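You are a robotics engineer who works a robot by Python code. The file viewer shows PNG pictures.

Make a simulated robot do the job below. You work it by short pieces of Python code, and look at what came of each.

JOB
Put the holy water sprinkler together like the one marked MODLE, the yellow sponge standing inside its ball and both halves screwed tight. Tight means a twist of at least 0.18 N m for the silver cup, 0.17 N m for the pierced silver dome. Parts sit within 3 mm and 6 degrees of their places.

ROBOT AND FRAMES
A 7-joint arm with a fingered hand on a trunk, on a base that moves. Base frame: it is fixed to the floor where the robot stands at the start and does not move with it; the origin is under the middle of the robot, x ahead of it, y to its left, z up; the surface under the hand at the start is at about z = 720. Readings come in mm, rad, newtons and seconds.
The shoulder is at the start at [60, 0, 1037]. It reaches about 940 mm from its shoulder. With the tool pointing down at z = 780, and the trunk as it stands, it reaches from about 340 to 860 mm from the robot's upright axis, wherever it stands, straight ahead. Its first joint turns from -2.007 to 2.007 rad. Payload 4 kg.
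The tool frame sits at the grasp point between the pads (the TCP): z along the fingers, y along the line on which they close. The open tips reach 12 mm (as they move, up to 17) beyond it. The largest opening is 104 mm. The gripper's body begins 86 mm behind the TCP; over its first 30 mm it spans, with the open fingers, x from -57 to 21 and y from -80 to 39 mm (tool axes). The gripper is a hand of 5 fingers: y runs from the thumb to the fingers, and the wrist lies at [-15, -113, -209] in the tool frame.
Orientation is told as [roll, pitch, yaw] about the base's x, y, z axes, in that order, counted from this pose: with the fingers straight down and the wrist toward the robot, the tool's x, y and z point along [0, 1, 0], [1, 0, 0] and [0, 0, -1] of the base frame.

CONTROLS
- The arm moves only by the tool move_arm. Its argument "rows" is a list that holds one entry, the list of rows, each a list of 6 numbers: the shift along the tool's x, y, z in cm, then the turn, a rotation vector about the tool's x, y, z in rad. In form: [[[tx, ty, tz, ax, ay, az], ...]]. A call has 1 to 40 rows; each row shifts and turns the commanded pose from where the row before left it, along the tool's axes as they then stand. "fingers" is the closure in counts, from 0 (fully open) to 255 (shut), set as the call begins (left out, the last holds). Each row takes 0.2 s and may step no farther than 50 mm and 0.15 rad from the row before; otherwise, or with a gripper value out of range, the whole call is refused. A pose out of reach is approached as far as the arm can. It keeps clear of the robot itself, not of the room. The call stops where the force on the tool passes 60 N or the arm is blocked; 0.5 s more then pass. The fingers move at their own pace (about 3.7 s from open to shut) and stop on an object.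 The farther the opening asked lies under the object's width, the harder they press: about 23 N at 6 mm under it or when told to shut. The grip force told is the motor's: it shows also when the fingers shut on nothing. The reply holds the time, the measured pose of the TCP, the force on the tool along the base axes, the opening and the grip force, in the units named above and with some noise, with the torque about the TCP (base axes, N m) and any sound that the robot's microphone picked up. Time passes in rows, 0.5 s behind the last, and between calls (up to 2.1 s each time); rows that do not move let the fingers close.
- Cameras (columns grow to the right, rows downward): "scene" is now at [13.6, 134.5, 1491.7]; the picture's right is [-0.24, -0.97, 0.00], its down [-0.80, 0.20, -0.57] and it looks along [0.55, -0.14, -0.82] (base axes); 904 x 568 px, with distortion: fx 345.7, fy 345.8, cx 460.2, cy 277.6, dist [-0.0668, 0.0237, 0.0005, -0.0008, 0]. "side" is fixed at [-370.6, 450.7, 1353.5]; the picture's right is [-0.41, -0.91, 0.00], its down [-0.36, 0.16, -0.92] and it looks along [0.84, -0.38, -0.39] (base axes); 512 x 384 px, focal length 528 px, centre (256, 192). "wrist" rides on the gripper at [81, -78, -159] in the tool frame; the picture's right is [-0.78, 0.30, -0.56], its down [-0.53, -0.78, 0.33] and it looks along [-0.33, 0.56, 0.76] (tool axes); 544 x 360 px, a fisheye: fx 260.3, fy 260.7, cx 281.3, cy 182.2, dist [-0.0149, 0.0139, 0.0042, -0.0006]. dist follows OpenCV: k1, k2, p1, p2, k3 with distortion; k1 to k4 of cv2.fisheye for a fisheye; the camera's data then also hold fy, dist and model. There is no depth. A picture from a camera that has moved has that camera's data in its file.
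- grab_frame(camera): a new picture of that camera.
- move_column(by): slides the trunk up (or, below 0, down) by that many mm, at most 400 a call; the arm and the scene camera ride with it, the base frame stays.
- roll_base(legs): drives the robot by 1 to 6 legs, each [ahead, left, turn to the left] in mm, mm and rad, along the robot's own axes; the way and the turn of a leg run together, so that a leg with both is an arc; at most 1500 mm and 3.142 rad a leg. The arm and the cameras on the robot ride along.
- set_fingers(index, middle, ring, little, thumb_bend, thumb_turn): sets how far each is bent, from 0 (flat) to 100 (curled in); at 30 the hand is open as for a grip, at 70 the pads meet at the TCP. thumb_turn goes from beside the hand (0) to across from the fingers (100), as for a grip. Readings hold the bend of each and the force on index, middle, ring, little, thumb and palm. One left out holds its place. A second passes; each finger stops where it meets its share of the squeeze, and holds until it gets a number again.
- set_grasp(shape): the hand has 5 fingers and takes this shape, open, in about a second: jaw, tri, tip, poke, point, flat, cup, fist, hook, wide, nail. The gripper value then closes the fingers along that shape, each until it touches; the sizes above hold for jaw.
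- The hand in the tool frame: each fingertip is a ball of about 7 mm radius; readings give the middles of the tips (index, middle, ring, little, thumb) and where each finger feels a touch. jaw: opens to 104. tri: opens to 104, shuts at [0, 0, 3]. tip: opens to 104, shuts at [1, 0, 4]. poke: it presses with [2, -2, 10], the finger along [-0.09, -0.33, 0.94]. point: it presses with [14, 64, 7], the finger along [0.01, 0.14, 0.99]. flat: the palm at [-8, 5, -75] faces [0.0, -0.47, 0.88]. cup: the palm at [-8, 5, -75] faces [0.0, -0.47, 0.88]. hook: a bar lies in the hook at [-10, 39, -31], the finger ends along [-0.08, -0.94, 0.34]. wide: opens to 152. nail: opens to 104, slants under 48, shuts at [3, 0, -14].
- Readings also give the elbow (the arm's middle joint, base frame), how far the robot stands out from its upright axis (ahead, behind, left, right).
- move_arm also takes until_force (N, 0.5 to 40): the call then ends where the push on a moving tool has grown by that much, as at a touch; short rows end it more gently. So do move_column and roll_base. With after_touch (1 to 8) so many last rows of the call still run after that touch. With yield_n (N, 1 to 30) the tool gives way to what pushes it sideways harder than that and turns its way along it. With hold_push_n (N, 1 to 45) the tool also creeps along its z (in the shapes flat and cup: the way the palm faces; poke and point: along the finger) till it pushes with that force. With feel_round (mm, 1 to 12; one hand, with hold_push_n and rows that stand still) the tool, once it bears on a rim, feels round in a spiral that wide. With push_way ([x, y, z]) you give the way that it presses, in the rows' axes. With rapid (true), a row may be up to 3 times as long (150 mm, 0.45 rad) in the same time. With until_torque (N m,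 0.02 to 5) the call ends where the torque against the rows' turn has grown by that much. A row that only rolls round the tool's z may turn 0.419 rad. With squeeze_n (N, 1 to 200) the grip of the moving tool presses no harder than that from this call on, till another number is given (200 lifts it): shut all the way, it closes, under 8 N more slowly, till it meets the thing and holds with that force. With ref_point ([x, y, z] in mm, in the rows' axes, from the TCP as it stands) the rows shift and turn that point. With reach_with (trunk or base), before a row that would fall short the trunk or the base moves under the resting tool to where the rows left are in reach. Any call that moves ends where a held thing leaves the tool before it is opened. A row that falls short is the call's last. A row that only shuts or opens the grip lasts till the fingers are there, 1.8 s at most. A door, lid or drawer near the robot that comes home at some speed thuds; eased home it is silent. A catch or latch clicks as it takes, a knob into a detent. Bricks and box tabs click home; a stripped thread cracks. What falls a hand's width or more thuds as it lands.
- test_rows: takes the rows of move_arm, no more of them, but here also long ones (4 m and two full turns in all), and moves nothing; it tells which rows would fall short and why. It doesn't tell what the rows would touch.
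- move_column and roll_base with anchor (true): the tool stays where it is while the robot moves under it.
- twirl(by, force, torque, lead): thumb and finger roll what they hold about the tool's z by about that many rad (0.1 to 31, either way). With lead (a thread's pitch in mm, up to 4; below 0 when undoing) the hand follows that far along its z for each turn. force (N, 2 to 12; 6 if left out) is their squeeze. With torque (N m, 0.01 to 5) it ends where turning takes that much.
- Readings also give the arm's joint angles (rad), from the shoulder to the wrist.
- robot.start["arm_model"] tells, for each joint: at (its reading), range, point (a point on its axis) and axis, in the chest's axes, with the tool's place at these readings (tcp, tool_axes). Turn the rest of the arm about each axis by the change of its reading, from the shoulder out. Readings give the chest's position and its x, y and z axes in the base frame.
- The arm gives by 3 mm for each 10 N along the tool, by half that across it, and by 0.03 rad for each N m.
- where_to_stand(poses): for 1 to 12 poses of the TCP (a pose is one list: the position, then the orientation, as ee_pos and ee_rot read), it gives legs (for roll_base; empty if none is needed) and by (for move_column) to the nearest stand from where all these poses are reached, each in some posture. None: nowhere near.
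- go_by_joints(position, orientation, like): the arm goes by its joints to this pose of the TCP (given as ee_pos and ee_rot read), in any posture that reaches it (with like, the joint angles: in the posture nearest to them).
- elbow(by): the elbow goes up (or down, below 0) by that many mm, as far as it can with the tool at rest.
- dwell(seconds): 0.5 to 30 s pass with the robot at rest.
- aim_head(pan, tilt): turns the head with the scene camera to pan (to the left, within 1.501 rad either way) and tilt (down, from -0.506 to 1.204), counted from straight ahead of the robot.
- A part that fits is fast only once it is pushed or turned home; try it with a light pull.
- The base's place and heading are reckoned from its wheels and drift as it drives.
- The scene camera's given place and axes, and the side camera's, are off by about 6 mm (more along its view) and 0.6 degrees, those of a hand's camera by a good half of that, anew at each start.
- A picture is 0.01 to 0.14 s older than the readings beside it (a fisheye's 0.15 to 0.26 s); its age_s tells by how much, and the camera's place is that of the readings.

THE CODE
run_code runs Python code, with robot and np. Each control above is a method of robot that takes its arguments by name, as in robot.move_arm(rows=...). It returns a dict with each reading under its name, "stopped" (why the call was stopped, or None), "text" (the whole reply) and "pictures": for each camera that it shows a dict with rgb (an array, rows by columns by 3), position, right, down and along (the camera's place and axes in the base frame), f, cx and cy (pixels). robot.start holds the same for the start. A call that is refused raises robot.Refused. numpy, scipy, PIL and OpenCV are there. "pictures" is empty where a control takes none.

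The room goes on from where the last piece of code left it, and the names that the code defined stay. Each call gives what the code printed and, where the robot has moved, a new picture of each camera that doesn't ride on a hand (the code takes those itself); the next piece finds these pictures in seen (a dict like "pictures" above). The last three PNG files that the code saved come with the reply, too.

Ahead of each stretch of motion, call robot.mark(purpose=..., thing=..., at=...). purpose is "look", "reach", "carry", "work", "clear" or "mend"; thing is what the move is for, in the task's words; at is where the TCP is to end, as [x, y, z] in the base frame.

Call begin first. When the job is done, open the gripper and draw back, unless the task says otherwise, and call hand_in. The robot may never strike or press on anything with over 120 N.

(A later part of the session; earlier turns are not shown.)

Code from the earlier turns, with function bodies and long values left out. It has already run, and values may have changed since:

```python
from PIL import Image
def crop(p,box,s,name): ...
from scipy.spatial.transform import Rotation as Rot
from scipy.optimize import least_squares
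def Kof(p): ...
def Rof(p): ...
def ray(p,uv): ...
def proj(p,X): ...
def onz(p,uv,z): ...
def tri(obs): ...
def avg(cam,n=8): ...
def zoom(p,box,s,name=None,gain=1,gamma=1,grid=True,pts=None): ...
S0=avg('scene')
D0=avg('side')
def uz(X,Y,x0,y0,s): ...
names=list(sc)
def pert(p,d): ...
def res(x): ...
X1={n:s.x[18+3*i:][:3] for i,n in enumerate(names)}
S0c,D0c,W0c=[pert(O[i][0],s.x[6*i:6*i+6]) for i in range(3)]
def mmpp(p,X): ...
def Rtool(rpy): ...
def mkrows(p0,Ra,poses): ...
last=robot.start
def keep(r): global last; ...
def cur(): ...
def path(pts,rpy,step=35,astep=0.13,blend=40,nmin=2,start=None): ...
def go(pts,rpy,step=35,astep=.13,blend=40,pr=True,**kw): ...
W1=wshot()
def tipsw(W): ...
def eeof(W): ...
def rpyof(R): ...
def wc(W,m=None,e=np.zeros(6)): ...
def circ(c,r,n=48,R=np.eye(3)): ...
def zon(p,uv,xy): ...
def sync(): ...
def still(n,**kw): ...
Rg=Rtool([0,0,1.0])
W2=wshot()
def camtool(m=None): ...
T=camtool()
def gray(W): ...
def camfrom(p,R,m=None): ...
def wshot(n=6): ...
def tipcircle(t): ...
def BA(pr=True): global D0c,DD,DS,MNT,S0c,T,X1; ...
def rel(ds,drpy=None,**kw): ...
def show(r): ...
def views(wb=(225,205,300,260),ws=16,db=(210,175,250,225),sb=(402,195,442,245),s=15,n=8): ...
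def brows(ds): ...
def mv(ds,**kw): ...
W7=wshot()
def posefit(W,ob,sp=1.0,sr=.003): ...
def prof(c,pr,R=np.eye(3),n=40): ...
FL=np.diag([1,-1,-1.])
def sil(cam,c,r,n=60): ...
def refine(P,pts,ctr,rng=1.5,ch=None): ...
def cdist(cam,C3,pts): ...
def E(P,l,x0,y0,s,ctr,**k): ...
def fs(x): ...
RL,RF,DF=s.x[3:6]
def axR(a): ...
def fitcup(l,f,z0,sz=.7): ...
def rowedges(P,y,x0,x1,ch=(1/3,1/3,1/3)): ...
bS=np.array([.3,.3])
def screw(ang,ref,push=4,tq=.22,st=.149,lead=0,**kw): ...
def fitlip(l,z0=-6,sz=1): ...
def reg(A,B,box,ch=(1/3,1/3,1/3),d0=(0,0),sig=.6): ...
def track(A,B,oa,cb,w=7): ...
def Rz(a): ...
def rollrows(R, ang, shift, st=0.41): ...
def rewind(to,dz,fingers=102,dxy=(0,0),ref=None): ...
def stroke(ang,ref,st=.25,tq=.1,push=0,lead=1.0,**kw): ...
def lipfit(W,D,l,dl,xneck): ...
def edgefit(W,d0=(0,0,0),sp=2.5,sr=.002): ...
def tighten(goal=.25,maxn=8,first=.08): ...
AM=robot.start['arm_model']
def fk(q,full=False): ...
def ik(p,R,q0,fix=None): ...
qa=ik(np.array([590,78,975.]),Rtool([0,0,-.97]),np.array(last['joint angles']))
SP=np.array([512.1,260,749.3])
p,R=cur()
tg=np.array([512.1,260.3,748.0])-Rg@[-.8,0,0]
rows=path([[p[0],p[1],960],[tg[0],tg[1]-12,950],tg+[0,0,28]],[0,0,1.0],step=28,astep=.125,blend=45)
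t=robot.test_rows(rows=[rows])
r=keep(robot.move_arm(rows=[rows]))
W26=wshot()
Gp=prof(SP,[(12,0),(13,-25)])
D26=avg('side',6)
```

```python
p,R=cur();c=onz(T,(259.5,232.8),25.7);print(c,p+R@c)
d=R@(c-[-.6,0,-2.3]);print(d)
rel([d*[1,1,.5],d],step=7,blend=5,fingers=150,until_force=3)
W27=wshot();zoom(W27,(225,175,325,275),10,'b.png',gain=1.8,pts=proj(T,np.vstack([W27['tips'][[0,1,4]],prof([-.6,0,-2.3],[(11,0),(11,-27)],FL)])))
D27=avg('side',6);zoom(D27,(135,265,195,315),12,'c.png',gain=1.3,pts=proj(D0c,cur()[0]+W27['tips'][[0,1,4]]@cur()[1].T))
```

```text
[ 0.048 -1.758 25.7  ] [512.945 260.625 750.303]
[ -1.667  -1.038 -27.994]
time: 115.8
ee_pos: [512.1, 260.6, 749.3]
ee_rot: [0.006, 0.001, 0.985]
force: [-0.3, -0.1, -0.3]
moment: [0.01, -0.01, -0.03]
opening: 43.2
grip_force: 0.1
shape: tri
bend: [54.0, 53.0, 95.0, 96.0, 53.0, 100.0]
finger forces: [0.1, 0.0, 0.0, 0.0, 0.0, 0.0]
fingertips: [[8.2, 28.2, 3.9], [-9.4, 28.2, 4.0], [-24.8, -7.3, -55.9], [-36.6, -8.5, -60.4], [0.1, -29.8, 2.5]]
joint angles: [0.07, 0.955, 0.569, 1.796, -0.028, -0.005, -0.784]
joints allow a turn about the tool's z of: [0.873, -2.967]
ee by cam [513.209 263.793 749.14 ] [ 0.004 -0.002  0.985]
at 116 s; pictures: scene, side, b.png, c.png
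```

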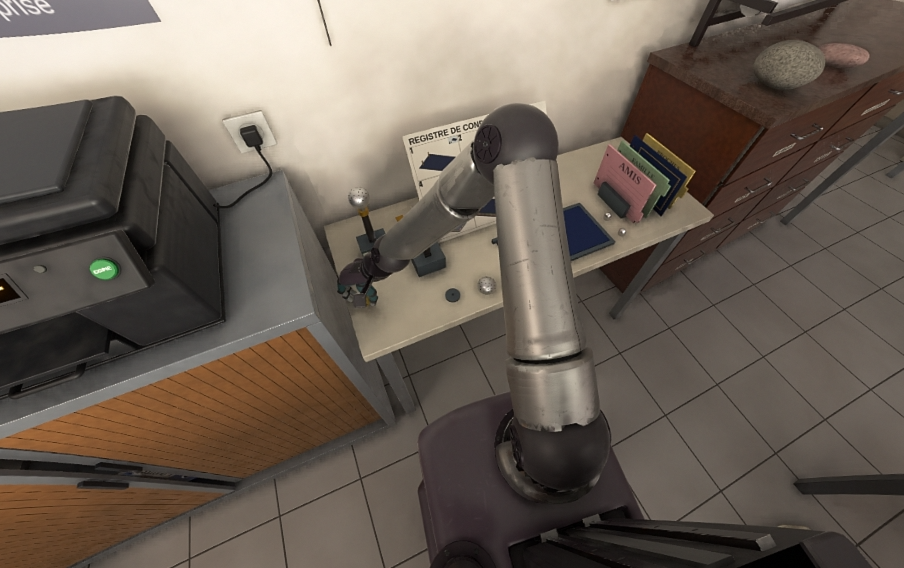

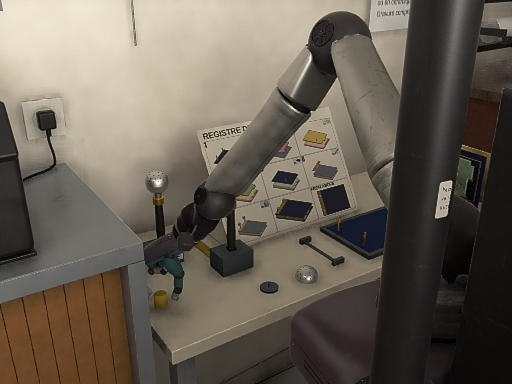

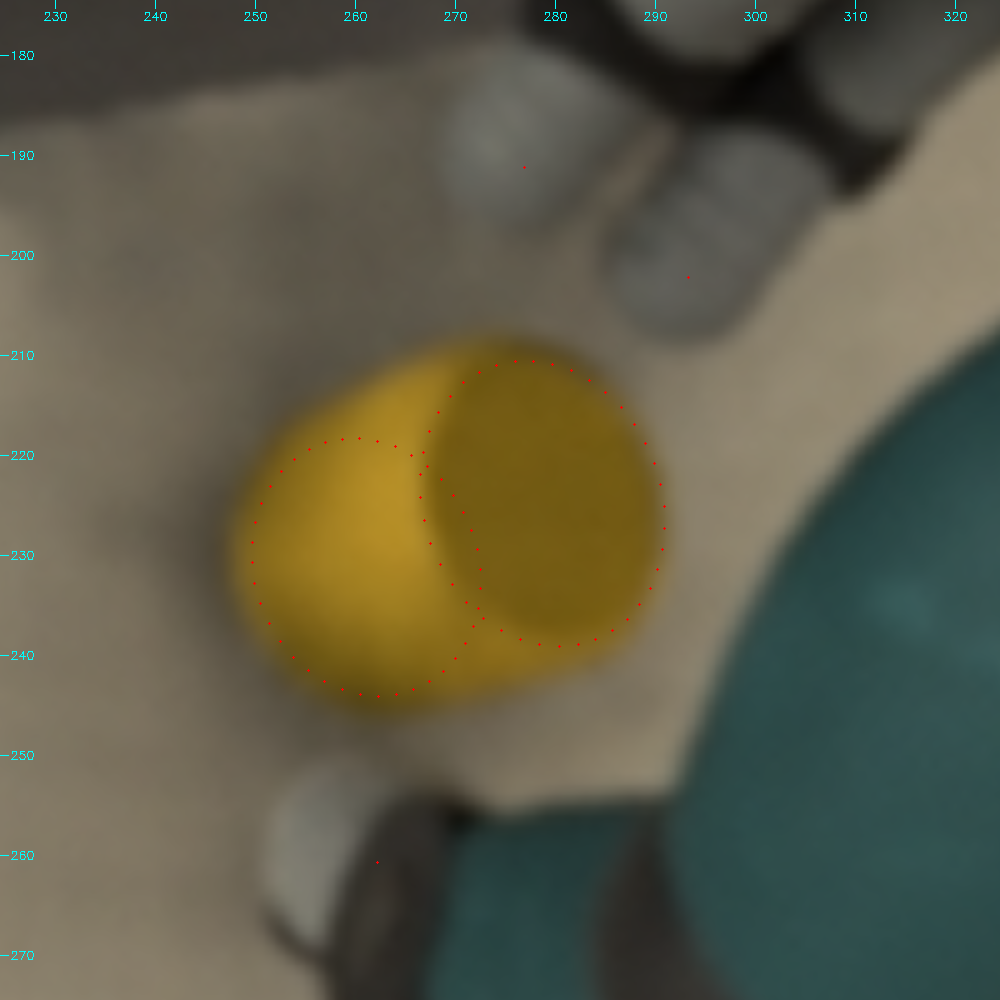

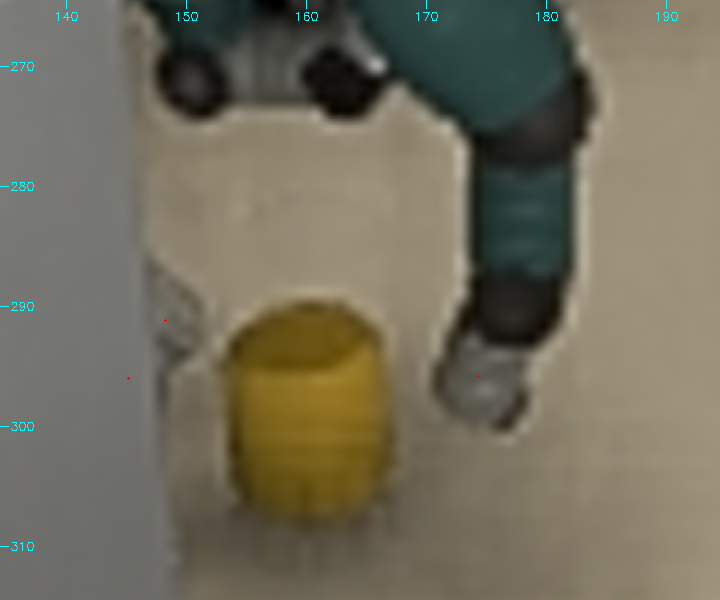

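```python
mv([[0,0,-.8]]+[[0,0,0]]*6,fingers=255,squeeze_n=5)
W28=wshot();zoom(W28,(225,175,325,275),10,'b.png',gain=1.8,pts=proj(T,np.vstack([W28['tips'][[0,1,4]],prof([-.6,0,-2.3],[(11,0),(11,-27)],FL)])))
D28=avg('side',6);zoom(D28,(135,265,195,315),12,'c.png',gain=1.3)
```

```text
time: 118.5
ee_pos: [511.9, 260.6, 749.2]
ee_rot: [0.006, 0.001, 0.985]
force: [-0.6, -0.2, -0.2]
mean force: [-0.03, 0.0, -0.05]
moment: [0.03, -0.01, -0.01]
opening: 19.9
grip_force: 4.9
shape: tri
bend: [64.0, 63.0, 100.0, 100.0, 61.0, 100.0]
finger forces: [2.1, 3.7, 0.0, 0.0, 5.3, 0.1]
fingertips: [[8.7, 15.4, 3.9], [-8.3, 16.4, 4.1], [-25.5, -4.9, -62.5], [-36.0, -6.7, -69.1], [0.4, -19.9, 3.2]]
touch: [[5.5, 9.8, 3.9], [-5.8, 11.2, 4.1], -, -, [1.3, -13.6, 3.0]]
joint angles: [0.07, 0.955, 0.569, 1.796, -0.028, -0.005, -0.784]
joints allow a turn about the tool's z of: [0.873, -2.967]
ee by cam [512.92  263.788 749.077] [ 0.004 -0.001  0.984]
at 119 s; pictures: scene, side, b.png, c.png
```

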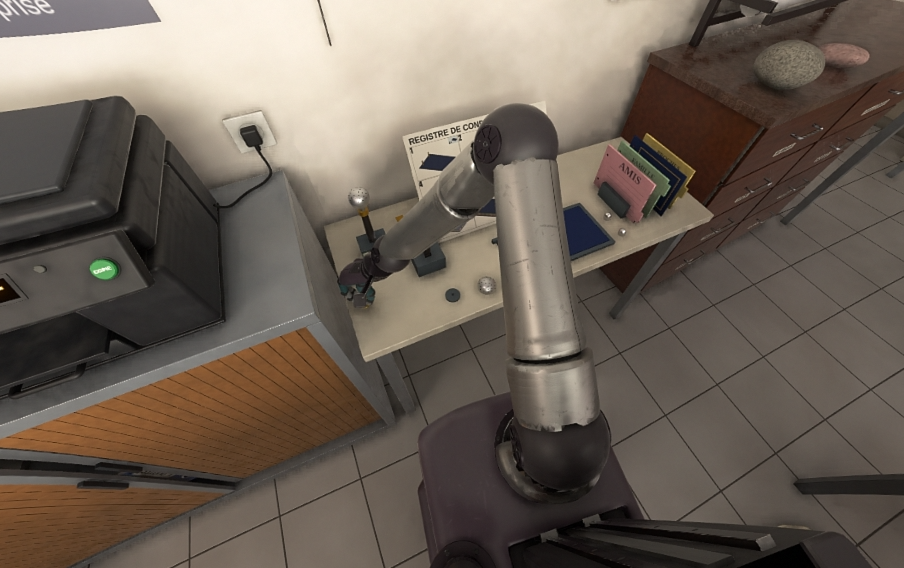

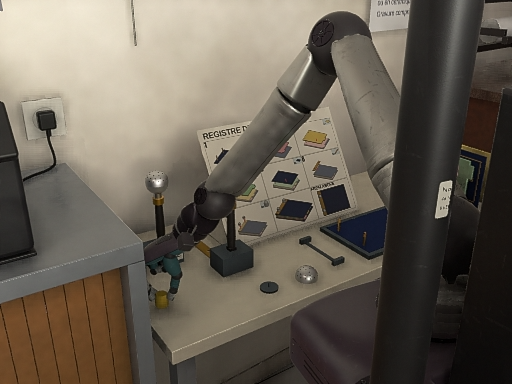

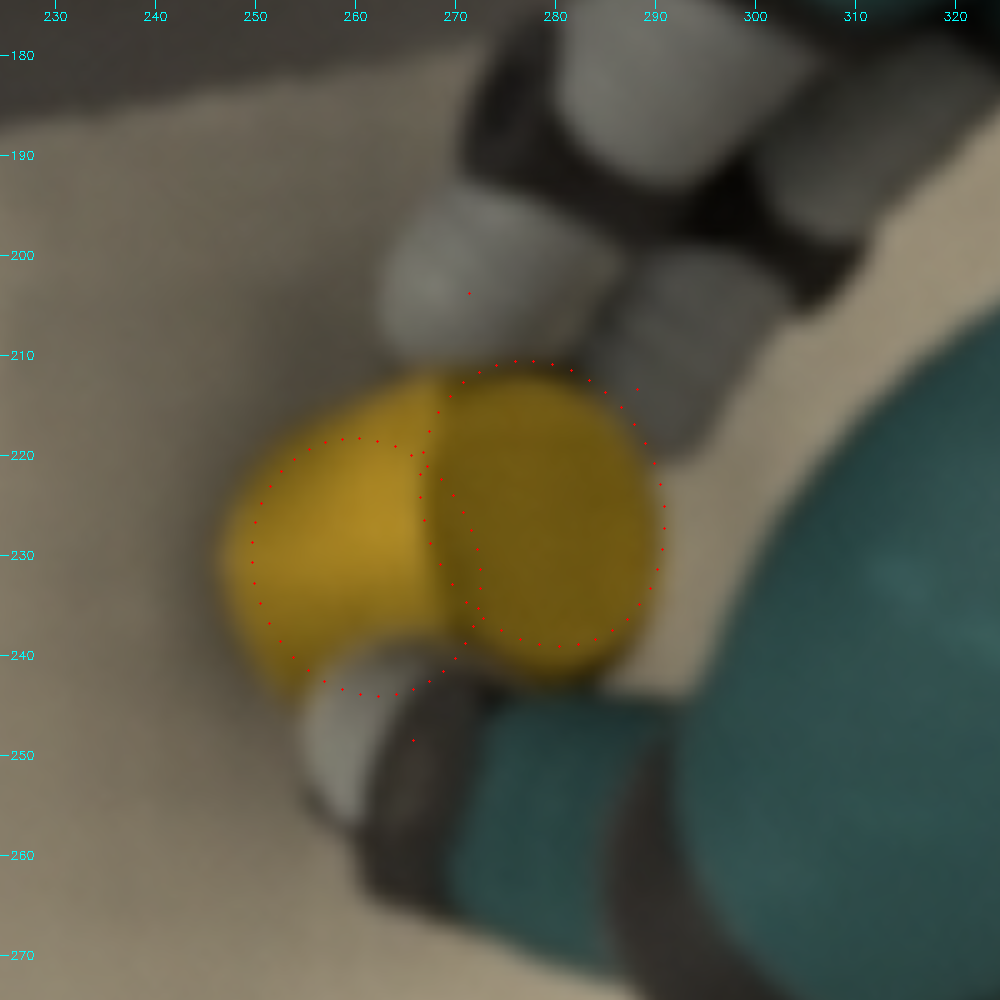

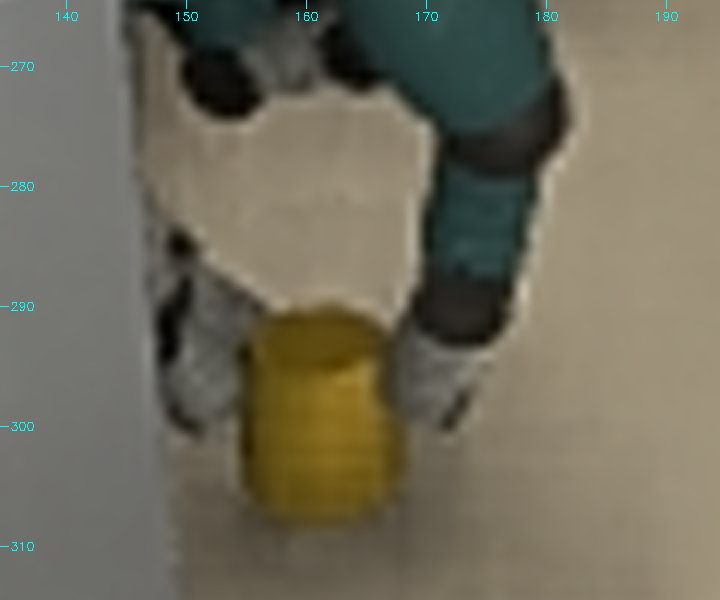

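```python
p,R=cur();sp=onz(T,(278.5,227.2),-1.7);print(sp)
tg=np.array([592,75.3,957.])-R@[sp[0],sp[1],0]
robot.mark(purpose='carry',thing='yellow sponge',at=[round(tg[0],1),round(tg[1],1),934])
rows=brows([[0,0,5]])+path([[p[0],p[1]-25,975],[tg[0],tg[1]+6,978],tg],[0,0,.99],step=30,blend=70,start=(p+[0,0,5],R))
r=keep(robot.move_arm(rows=[rows]));show(r)
W29,D29,S29=views(wb=(205,185,305,285),ws=10,db=(208,160,252,210),sb=(398,185,442,235),s=14)
```

```text
[-1.096 -1.749 -1.7  ]
time: 122.1
ee_pos: [594.7, 77.2, 956.0]
ee_rot: [0.006, 0.0, 0.992]
force: [0.7, 0.0, 0.2]
moment: [-0.02, 0.02, -0.03]
opening: 19.9
grip_force: 4.7
shape: tri
bend: [64.0, 63.0, 100.0, 100.0, 61.0, 100.0]
finger forces: [2.1, 3.7, 0.1, 0.0, 5.5, 0.1]
fingertips: [[8.7, 15.4, 3.9], [-8.3, 16.4, 4.1], [-25.5, -4.9, -62.5], [-36.1, -6.3, -68.9], [0.4, -19.9, 3.2]]
touch: [[4.8, 10.2, 5.0], [-6.6, 11.8, 4.1], -, -, [-0.8, -13.8, 2.4]]
joint angles: [0.583, 0.663, 0.771, 1.545, 0.141, 0.721, -1.093]
joints allow a turn about the tool's z of: [3.491, -1.745]
ee by cam [594.273  78.571 955.372] [0.007 0.001 0.993]
at 122 s; pictures: scene, side, b.png, c.png
```

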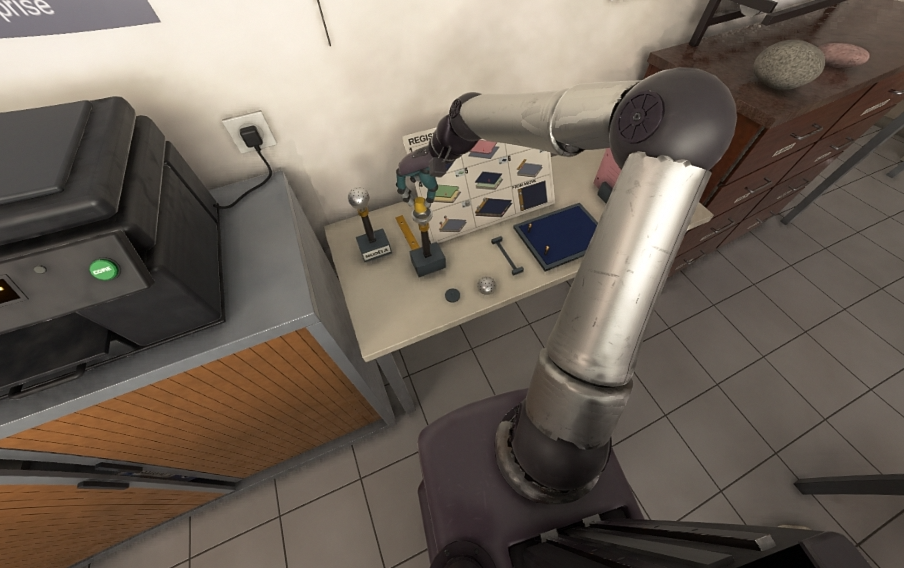

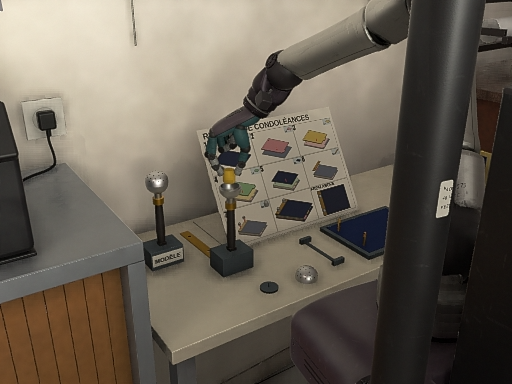

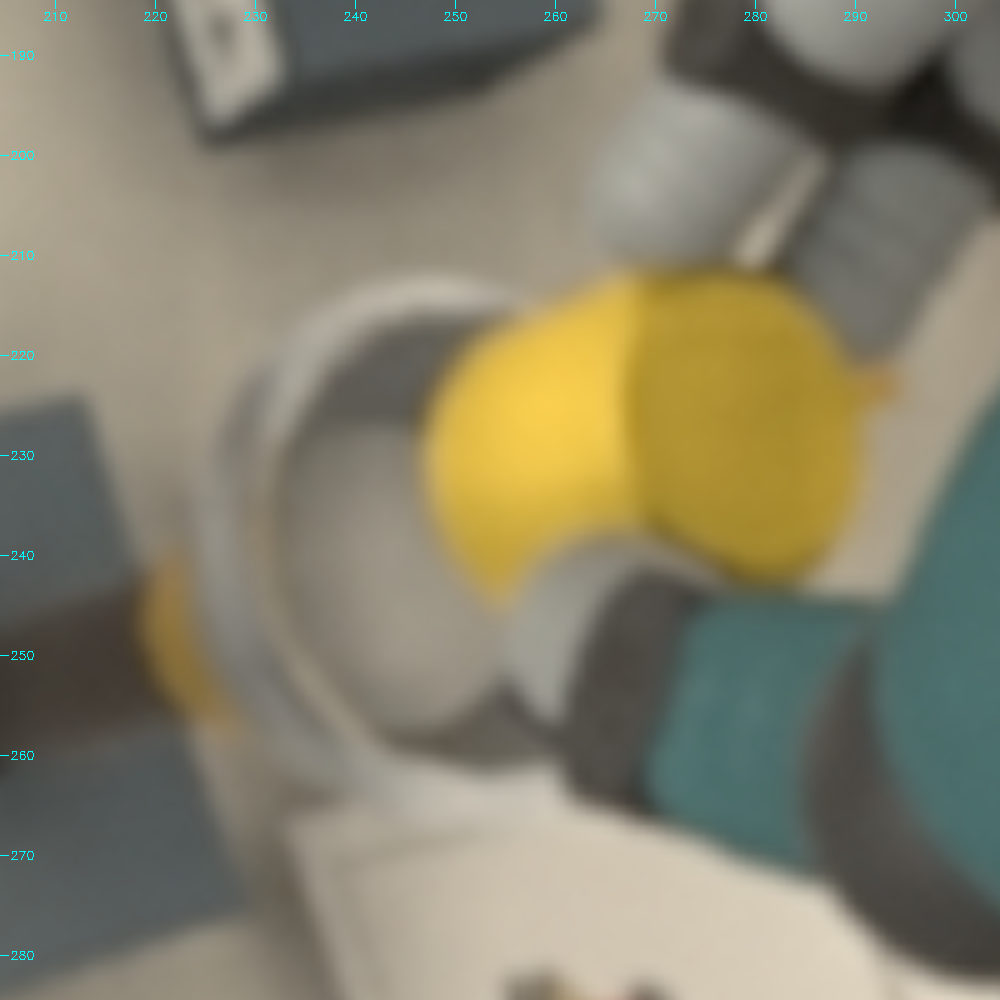

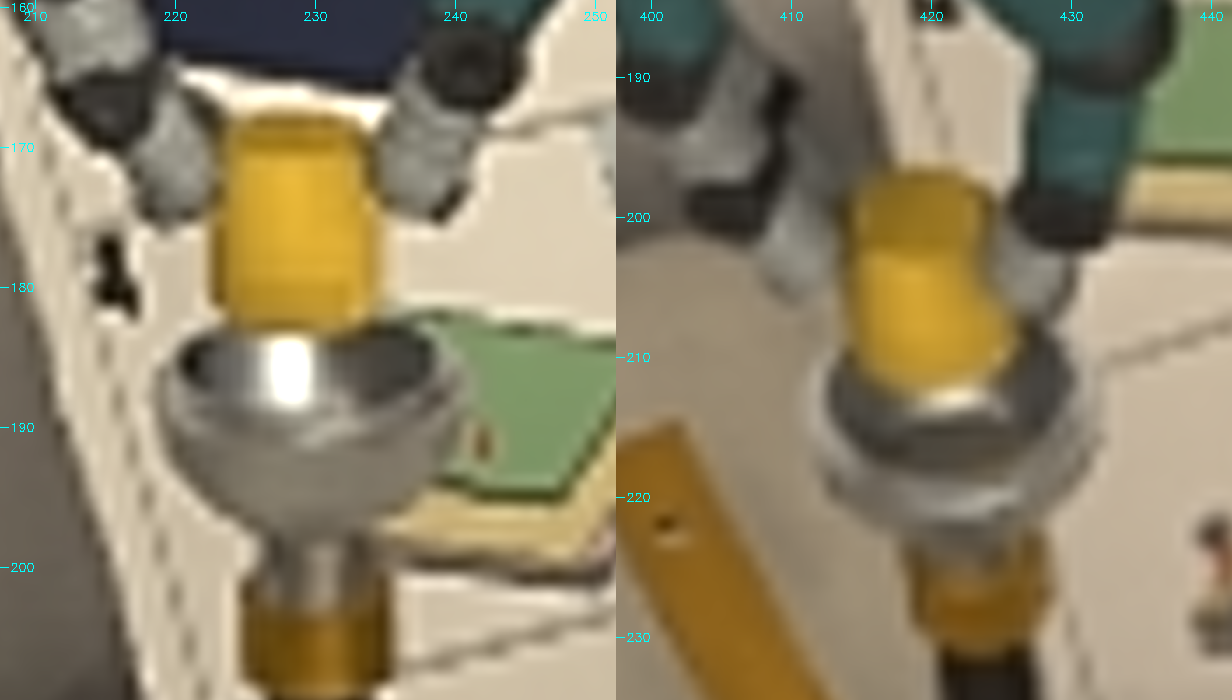

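```python
p,R=cur()
l29=E(W29,[(470,316),(420,313),(360,335),(310,395),(280,470),(273,550),(290,630),(330,700),(390,748),(460,770),(520,768)],205,185,10,(460,540))
s=least_squares(lambda x:cdist(T,circ([x[0],x[1],33.7],RL,120,R.T),l29),[0,0],loss='soft_l1',f_scale=.3);print(s.x,s.fun.round(1));lt=np.r_[s.x,33.7];print('lip base',p+R@lt)
d=R@(lt-[-.5,-1.9,25.5]);print(d)
print(onz(S0c,np.array([421.4,212.2])+bS,922.3))
go([p+[d[0],d[1],-8],p+[d[0],d[1],-21]],R,step=4,blend=4,until_force=1.5)
W30,D30,S30=views(wb=(205,185,305,285),ws=10,db=(208,160,252,210),sb=(398,185,442,235),s=14)
```

```text
[ 0.48  -6.109] [ 0.3  0.5  0.7 -0.5 -0.3 -0.1 -0.   0.5  0.6  0.1  0. ]
lip base [590.787  72.46  922.303]
[-3.164 -2.96  -8.194]
[590.025  75.173 922.3  ]
time: 124.3
ee_pos: [588.2, 73.6, 933.8]
ee_rot: [0.006, 0.002, 0.992]
force: [-0.1, 0.2, 0.1]
moment: [-0.03, 0.02, -0.02]
opening: 19.6
grip_force: 4.9
shape: tri
bend: [64.0, 63.0, 100.0, 100.0, 61.0, 100.0]
finger forces: [1.9, 4.1, 0.1, 0.0, 5.3, 0.1]
fingertips: [[9.2, 13.6, 4.4], [-8.3, 16.4, 4.1], [-24.7, -5.4, -63.3], [-36.8, -6.7, -69.8], [0.3, -20.2, 2.9]]
touch: [[5.1, 9.7, 4.3], [-6.1, 10.2, 4.4], -, -, [-0.6, -14.0, 2.5]]
joint angles: [0.599, 0.688, 0.771, 1.585, 0.138, 0.672, -1.122]
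joints allow a turn about the tool's z of: [3.665, -1.92]
ee by cam [590.015  73.666 933.986] [0.004 0.002 0.993]
at 124 s; pictures: scene, side, b.png, c.png
```

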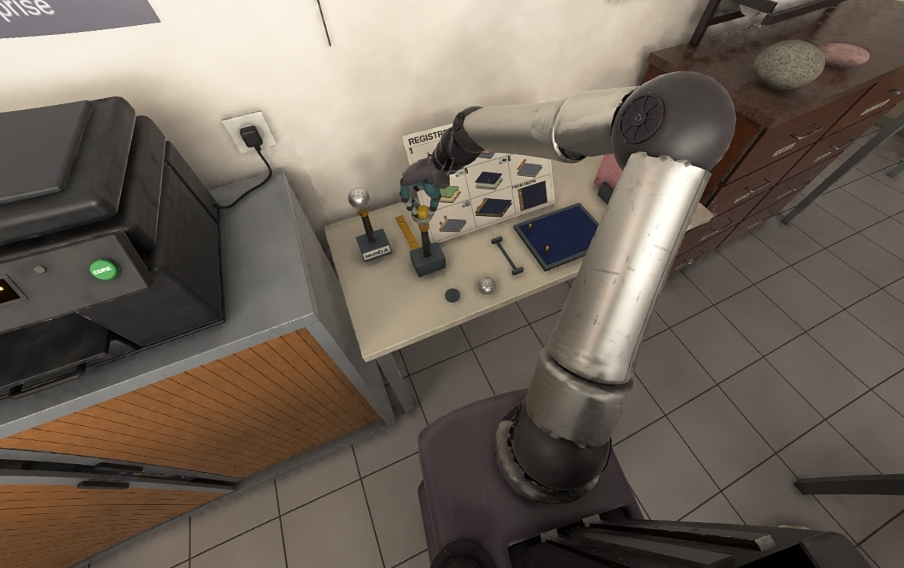

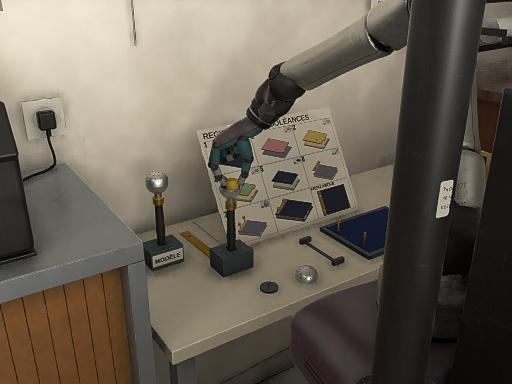

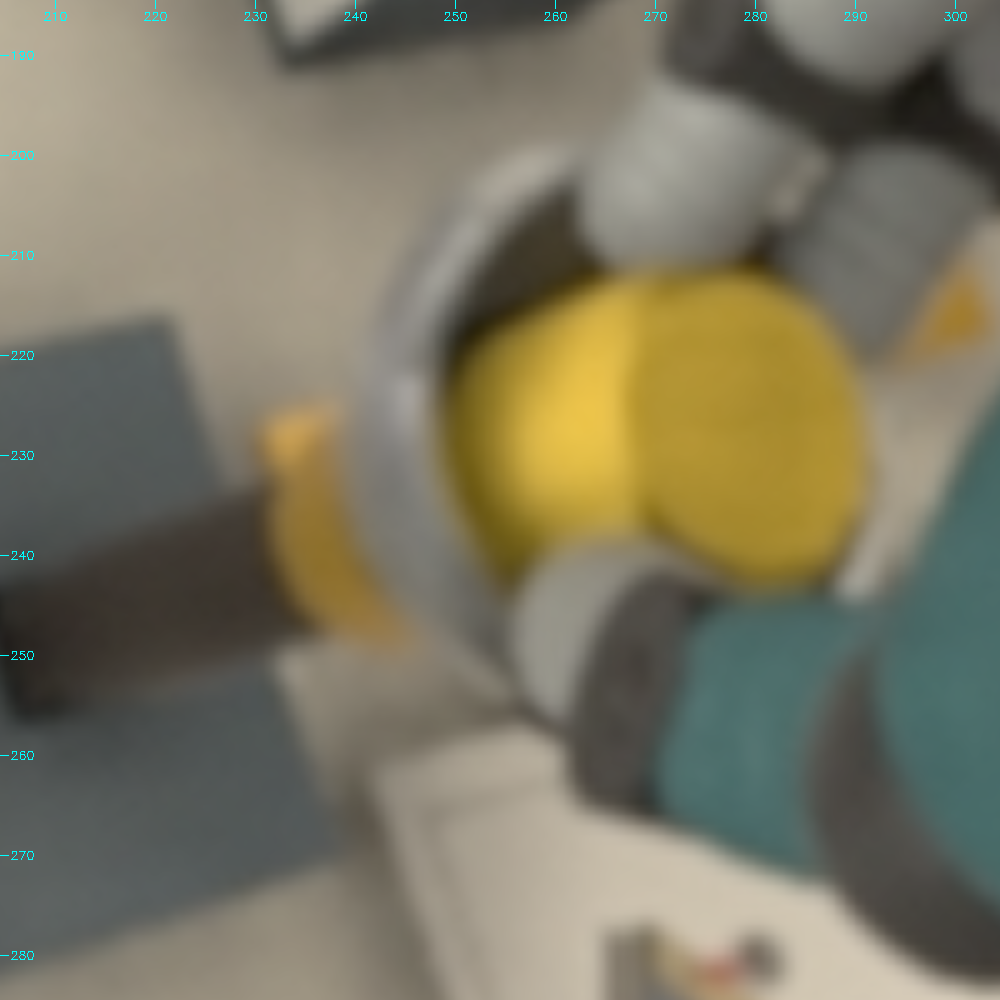

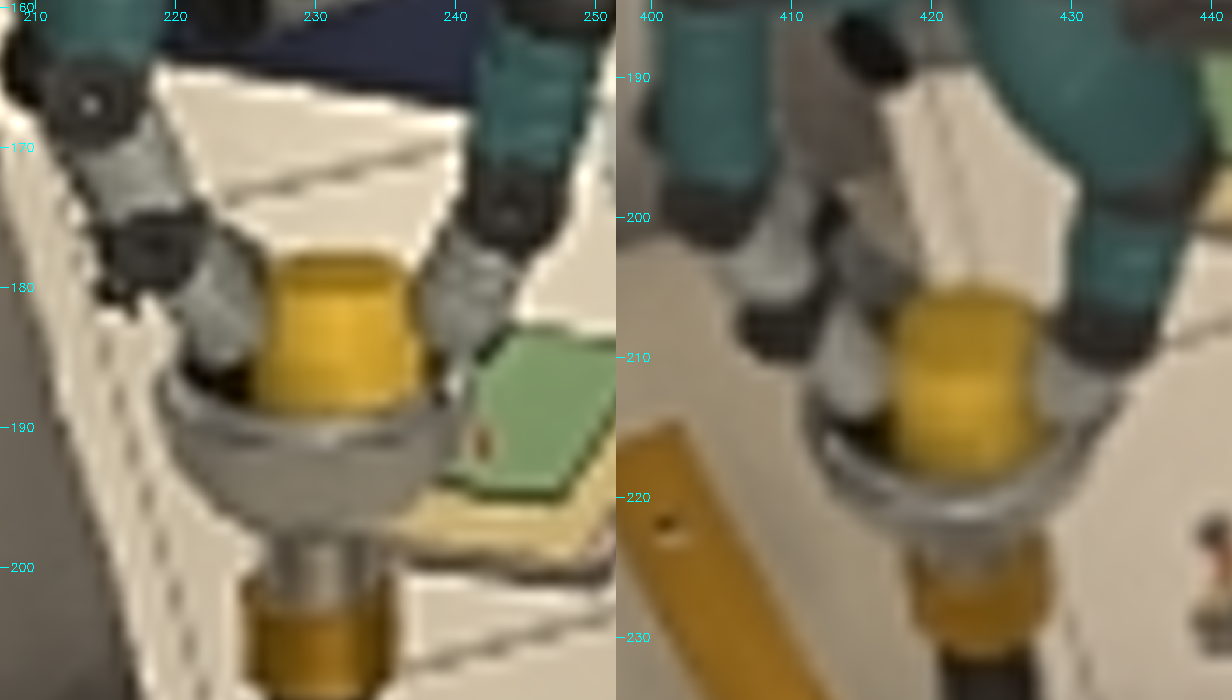

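```python
p,R=cur()
l30=E(W30,[(565,185),(520,215),(480,265),(450,330),(440,400),(445,470),(465,530),(490,585)],205,185,10,(660,440))
s=least_squares(lambda x:cdist(T,circ([x[0],x[1],11.5],RL,120,R.T),l30),[0,0],loss='soft_l1',f_scale=.3);print(s.x,s.fun.round(1));lt=np.r_[s.x,11.5]
d=R@(lt-[-.9,-1.9,11.5]);print(d)
A=np.array([[.36,.93],[.1,1],[1,0],[0,1]]);b=np.array([4.4,3.3,d[0],d[1]]);dd=np.linalg.lstsq(A,b,rcond=None)[0];print(dd)
assert np.linalg.norm(dd)<6
mv([[dd[0]/3,dd[1]/3,0]]*3,until_force=2)
W31,D31,S31=views(wb=(205,185,305,285),ws=10,db=(208,160,252,210),sb=(398,185,442,235),s=14)
```

```text
[-0.638  1.675] [ 1.  -0.2 -0.6  0.2  0.2 -0.3 -0.2  0.7]
[ 1.736  3.135 -0.006]
[1.912 3.384]
time: 125.3
ee_pos: [589.1, 78.5, 934.1]
ee_rot: [0.006, 0.002, 0.992]
force: [0.5, -0.5, -0.4]
moment: [-0.02, -0.02, 0.01]
opening: 16.7
grip_force: 5.4
shape: tri
bend: [64.0, 63.0, 100.0, 100.0, 62.0, 100.0]
finger forces: [1.4, 3.4, 0.0, 0.0, 5.2, 0.1]
fingertips: [[9.2, 13.6, 4.4], [-9.3, 15.5, 3.4], [-24.7, -5.4, -63.3], [-36.8, -6.7, -69.8], [2.1, -19.7, 2.0]]
touch: [[5.9, 10.1, 4.4], [-7.0, 11.1, 4.1], -, -, [0.8, -14.0, 3.4]]
joint angles: [0.585, 0.691, 0.768, 1.578, 0.134, 0.668, -1.114]
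joints allow a turn about the tool's z of: [3.665, -1.92]
ee by cam [591.666  78.71  932.815] [0.006 0.001 0.993]
at 125 s; pictures: scene, side, b.png, c.png
```

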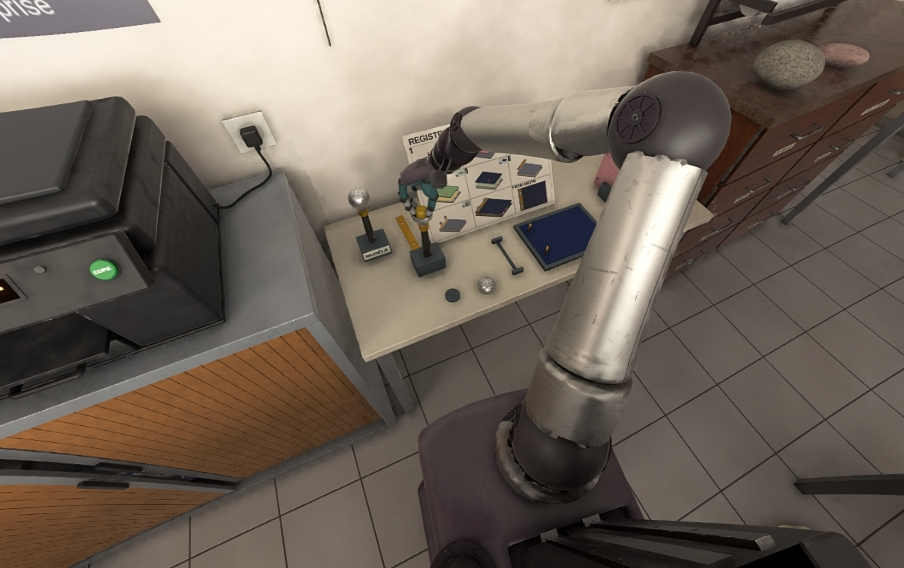

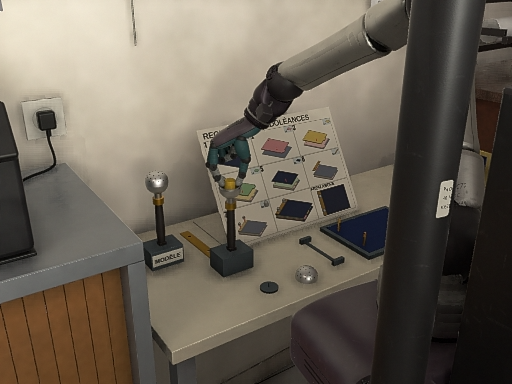

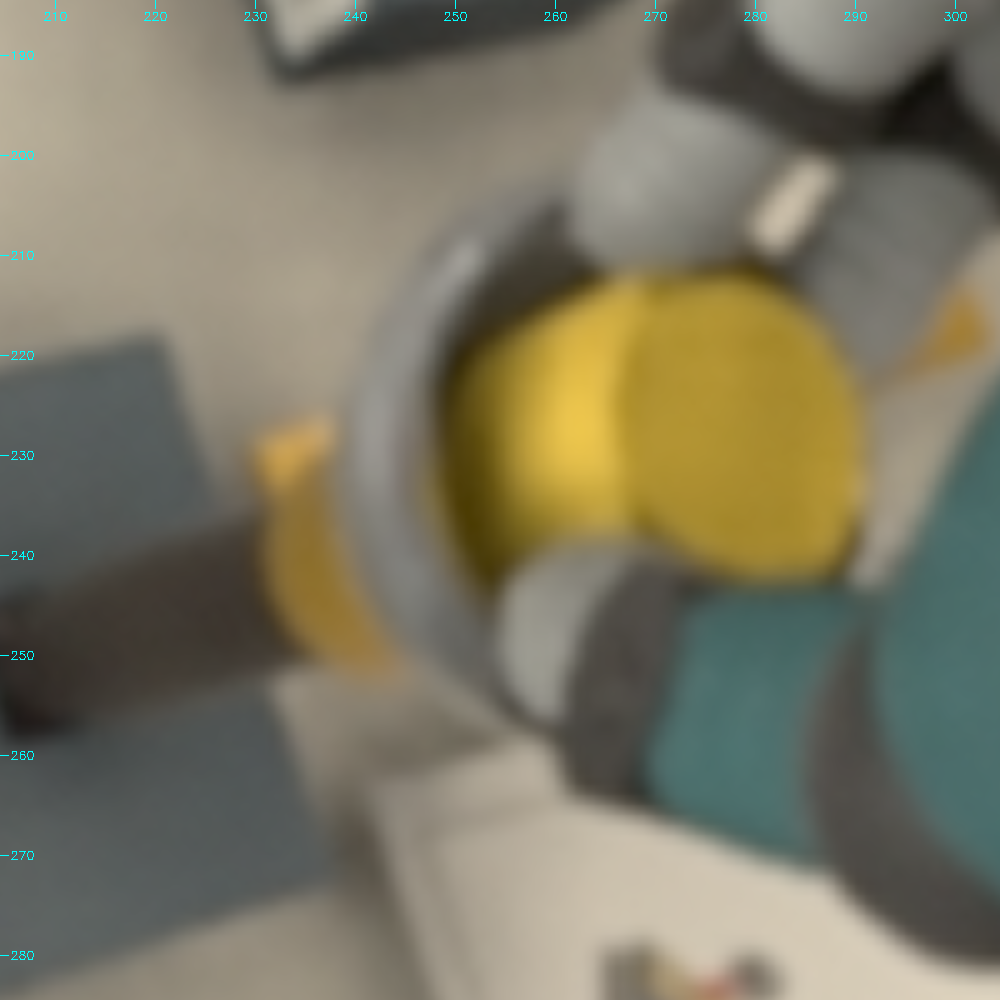

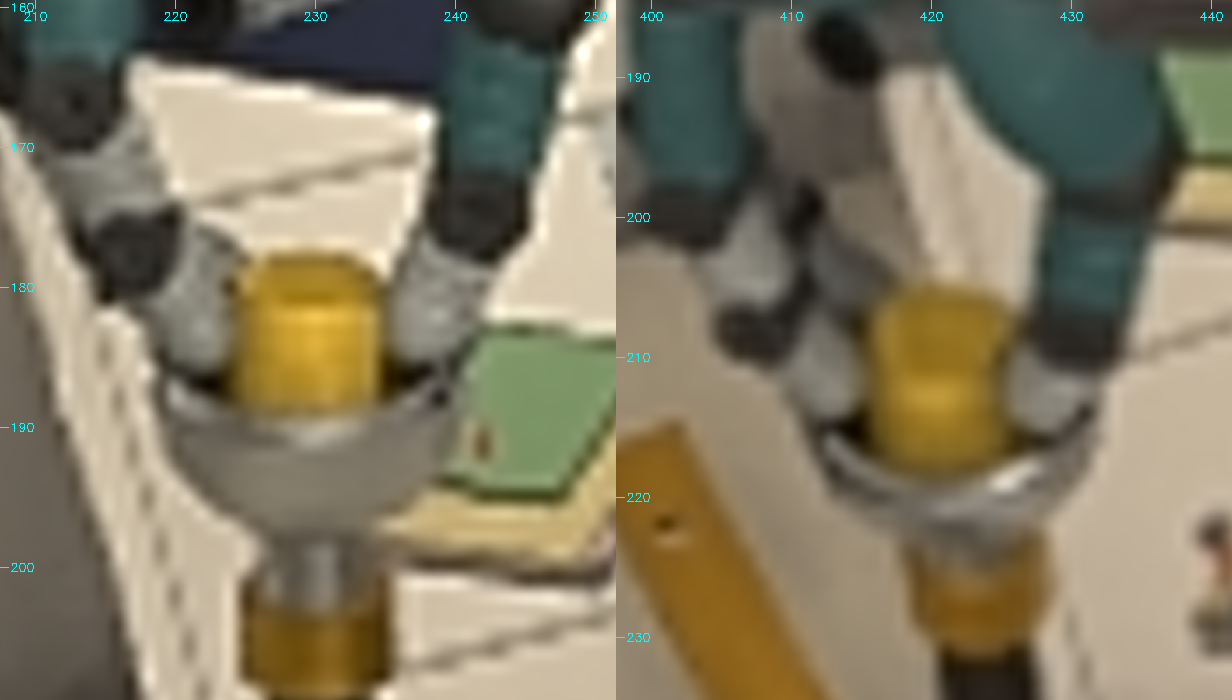

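```python
robot.mark(purpose='clear',thing='yellow sponge',at=[590,78,965])
r=keep(robot.move_arm(rows=[[[0.]*6]],fingers=168));show(r)
W32,D32,S32=views(wb=(205,185,305,285),ws=10,db=(208,160,252,210),sb=(398,185,442,235),s=14)
```

```text
time: 126.9
ee_pos: [589.0, 78.5, 934.1]
ee_rot: [0.006, 0.002, 0.992]
force: [0.6, 0.5, 0.0]
mean force: [-0.14, 0.13, -0.18]
moment: [0.02, 0.03, 0.02]
opening: 33.1
grip_force: 0.1
shape: tri
bend: [56.0, 56.0, 96.0, 97.0, 58.0, 100.0]
finger forces: [0.1, 0.1, 0.0, 0.0, 0.1, 0.0]
fingertips: [[9.4, 25.0, 3.6], [-8.6, 25.5, 4.3], [-25.2, -6.8, -55.8], [-36.9, -7.8, -62.8], [-0.7, -26.0, 3.1]]
joint angles: [0.585, 0.691, 0.768, 1.58, 0.134, 0.668, -1.114]
joints allow a turn about the tool's z of: [3.665, -1.92]
ee by cam [591.555  78.633 932.811] [0.006 0.001 0.992]
at 127 s; pictures: scene, side, b.png, c.png
```

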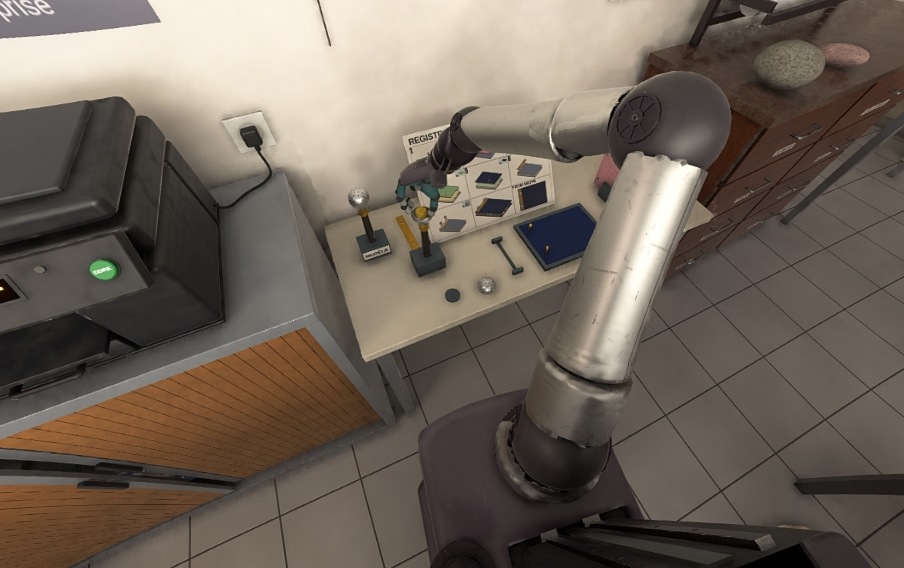

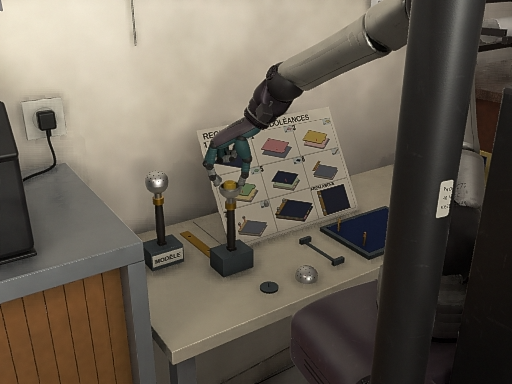

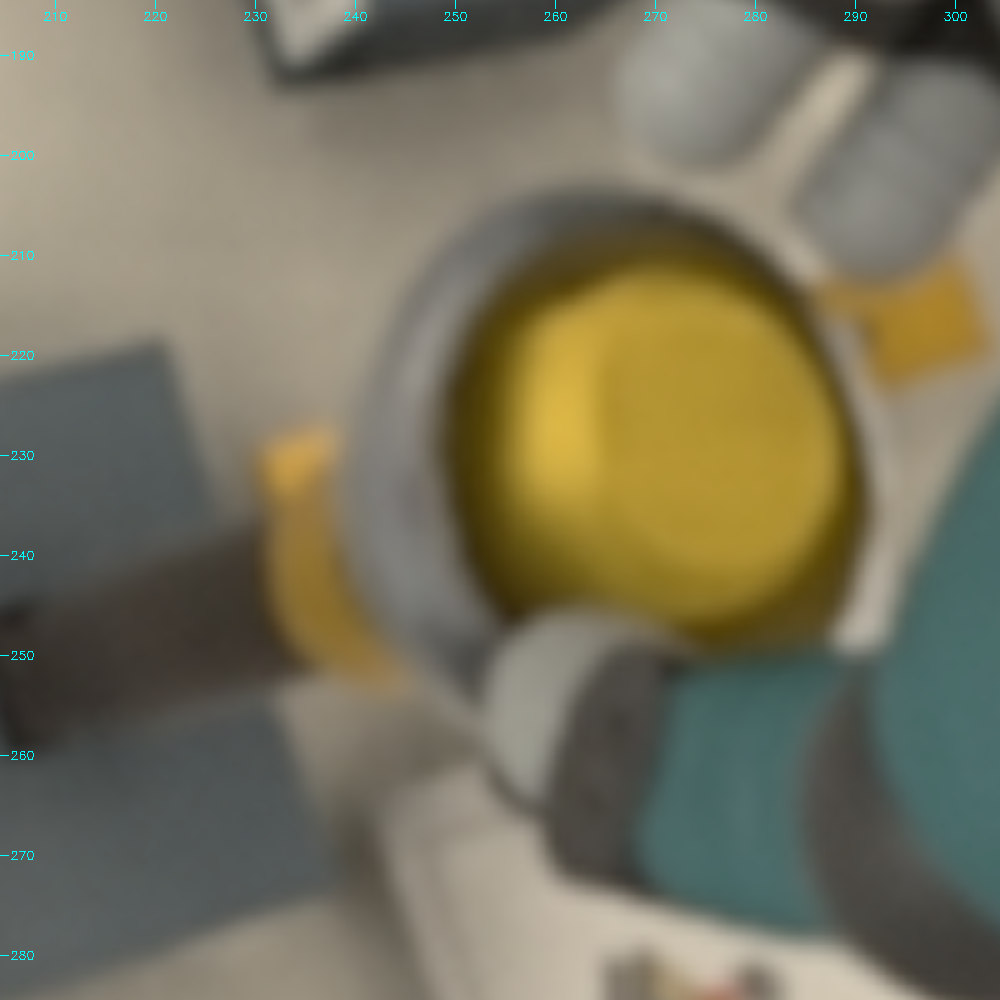

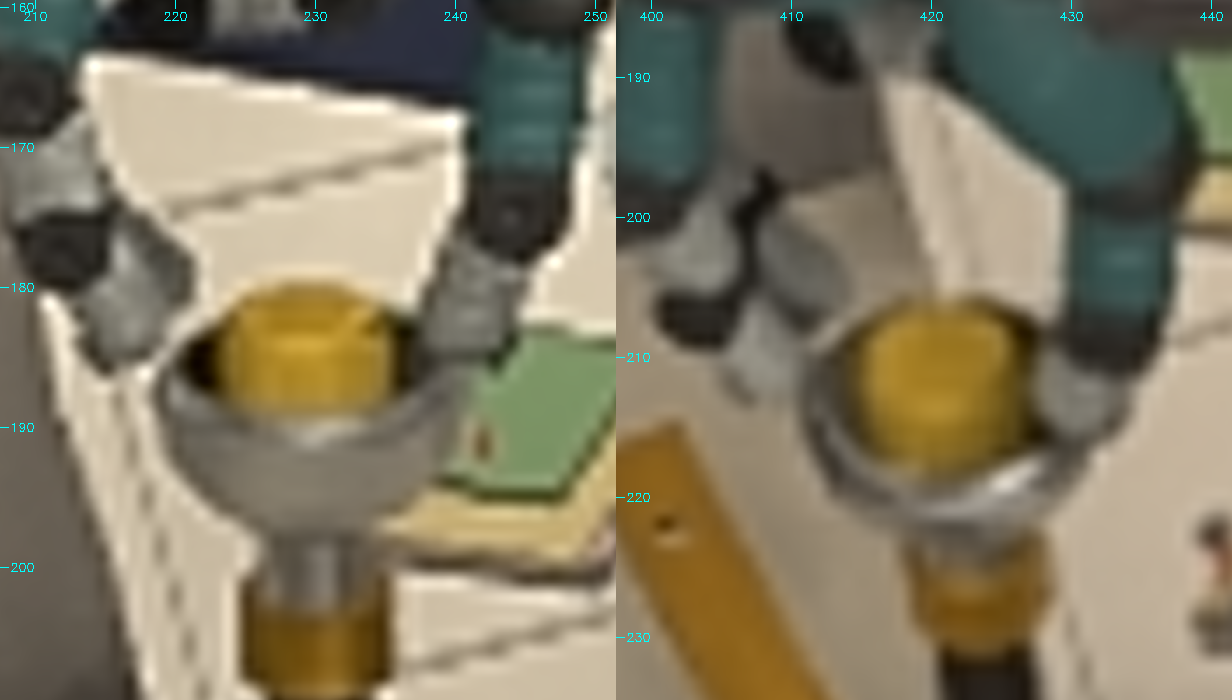

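```python
p,R=cur()
l32=E(W32,[(560,222),(510,260),(465,330),(442,420),(445,500),(465,570),(495,625),(700,215),(770,258),(825,325),(860,410),(875,510),(865,570),(840,635)],205,185,10,(660,450))
s=least_squares(lambda x:cdist(T,circ([x[0],x[1],11.6],RL,120,R.T),l32),[0,0],loss='soft_l1',f_scale=.3);lt=np.r_[s.x,11.6];print(lt,s.fun.round(1))
for z in (3,4): print('sponge - lip',R@(onz(T,(275.8,227.3),z)-lt))
print('side drop',reg(D31,D32,(225,176,235,182),d0=(0,2)))
DM=np.array([481.3,-58.5,723.4])
def domeprof(r=24.5,h0=3,h=26): return [(r,0),(r,h0)]+[(r*np.cos(a),h0+(h-h0)*np.sin(a)) for a in (.3,.6,.9,1.2)]
obs=[(camfrom(*W1['fit']),W1),(camfrom(*W2['fit']),W2),(camfrom(*W7['fit']),W7)]
ims=[]
for C_,W in obs:
    u=proj(C_,DM+[0,0,5]).astype(int);ims.append(zoom(W,(u[0]-45,u[1]-45,u[0]+45,u[1]+45),6,gain=1.8,pts=proj(C_,prof(DM,domeprof()))))
Image.fromarray(np.hstack(ims)).save('a.png')
Image.fromarray(np.hstack([zoom(D32,(290,259,324,289),18,gain=1.4,pts=proj(D0c,prof(DM,domeprof()))),zoom(D32,(290,259,324,289),18,gain=1.4)])).save('b.png')
```

```text
[-2.453 -1.04  11.6  ] [ 0.8 -0.1 -0.1  0.1 -0.1  0.6  0.3  1.8  1.2 -0.2 -0.2  0.3  0.3  0.4]
sponge - lip [-0.698  0.922  8.606]
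sponge - lip [-0.022  1.066  7.602]
side drop (array([-0.08,  2.34]), np.float64(6.5))
at 127 s; pictures: a.png, b.png
```

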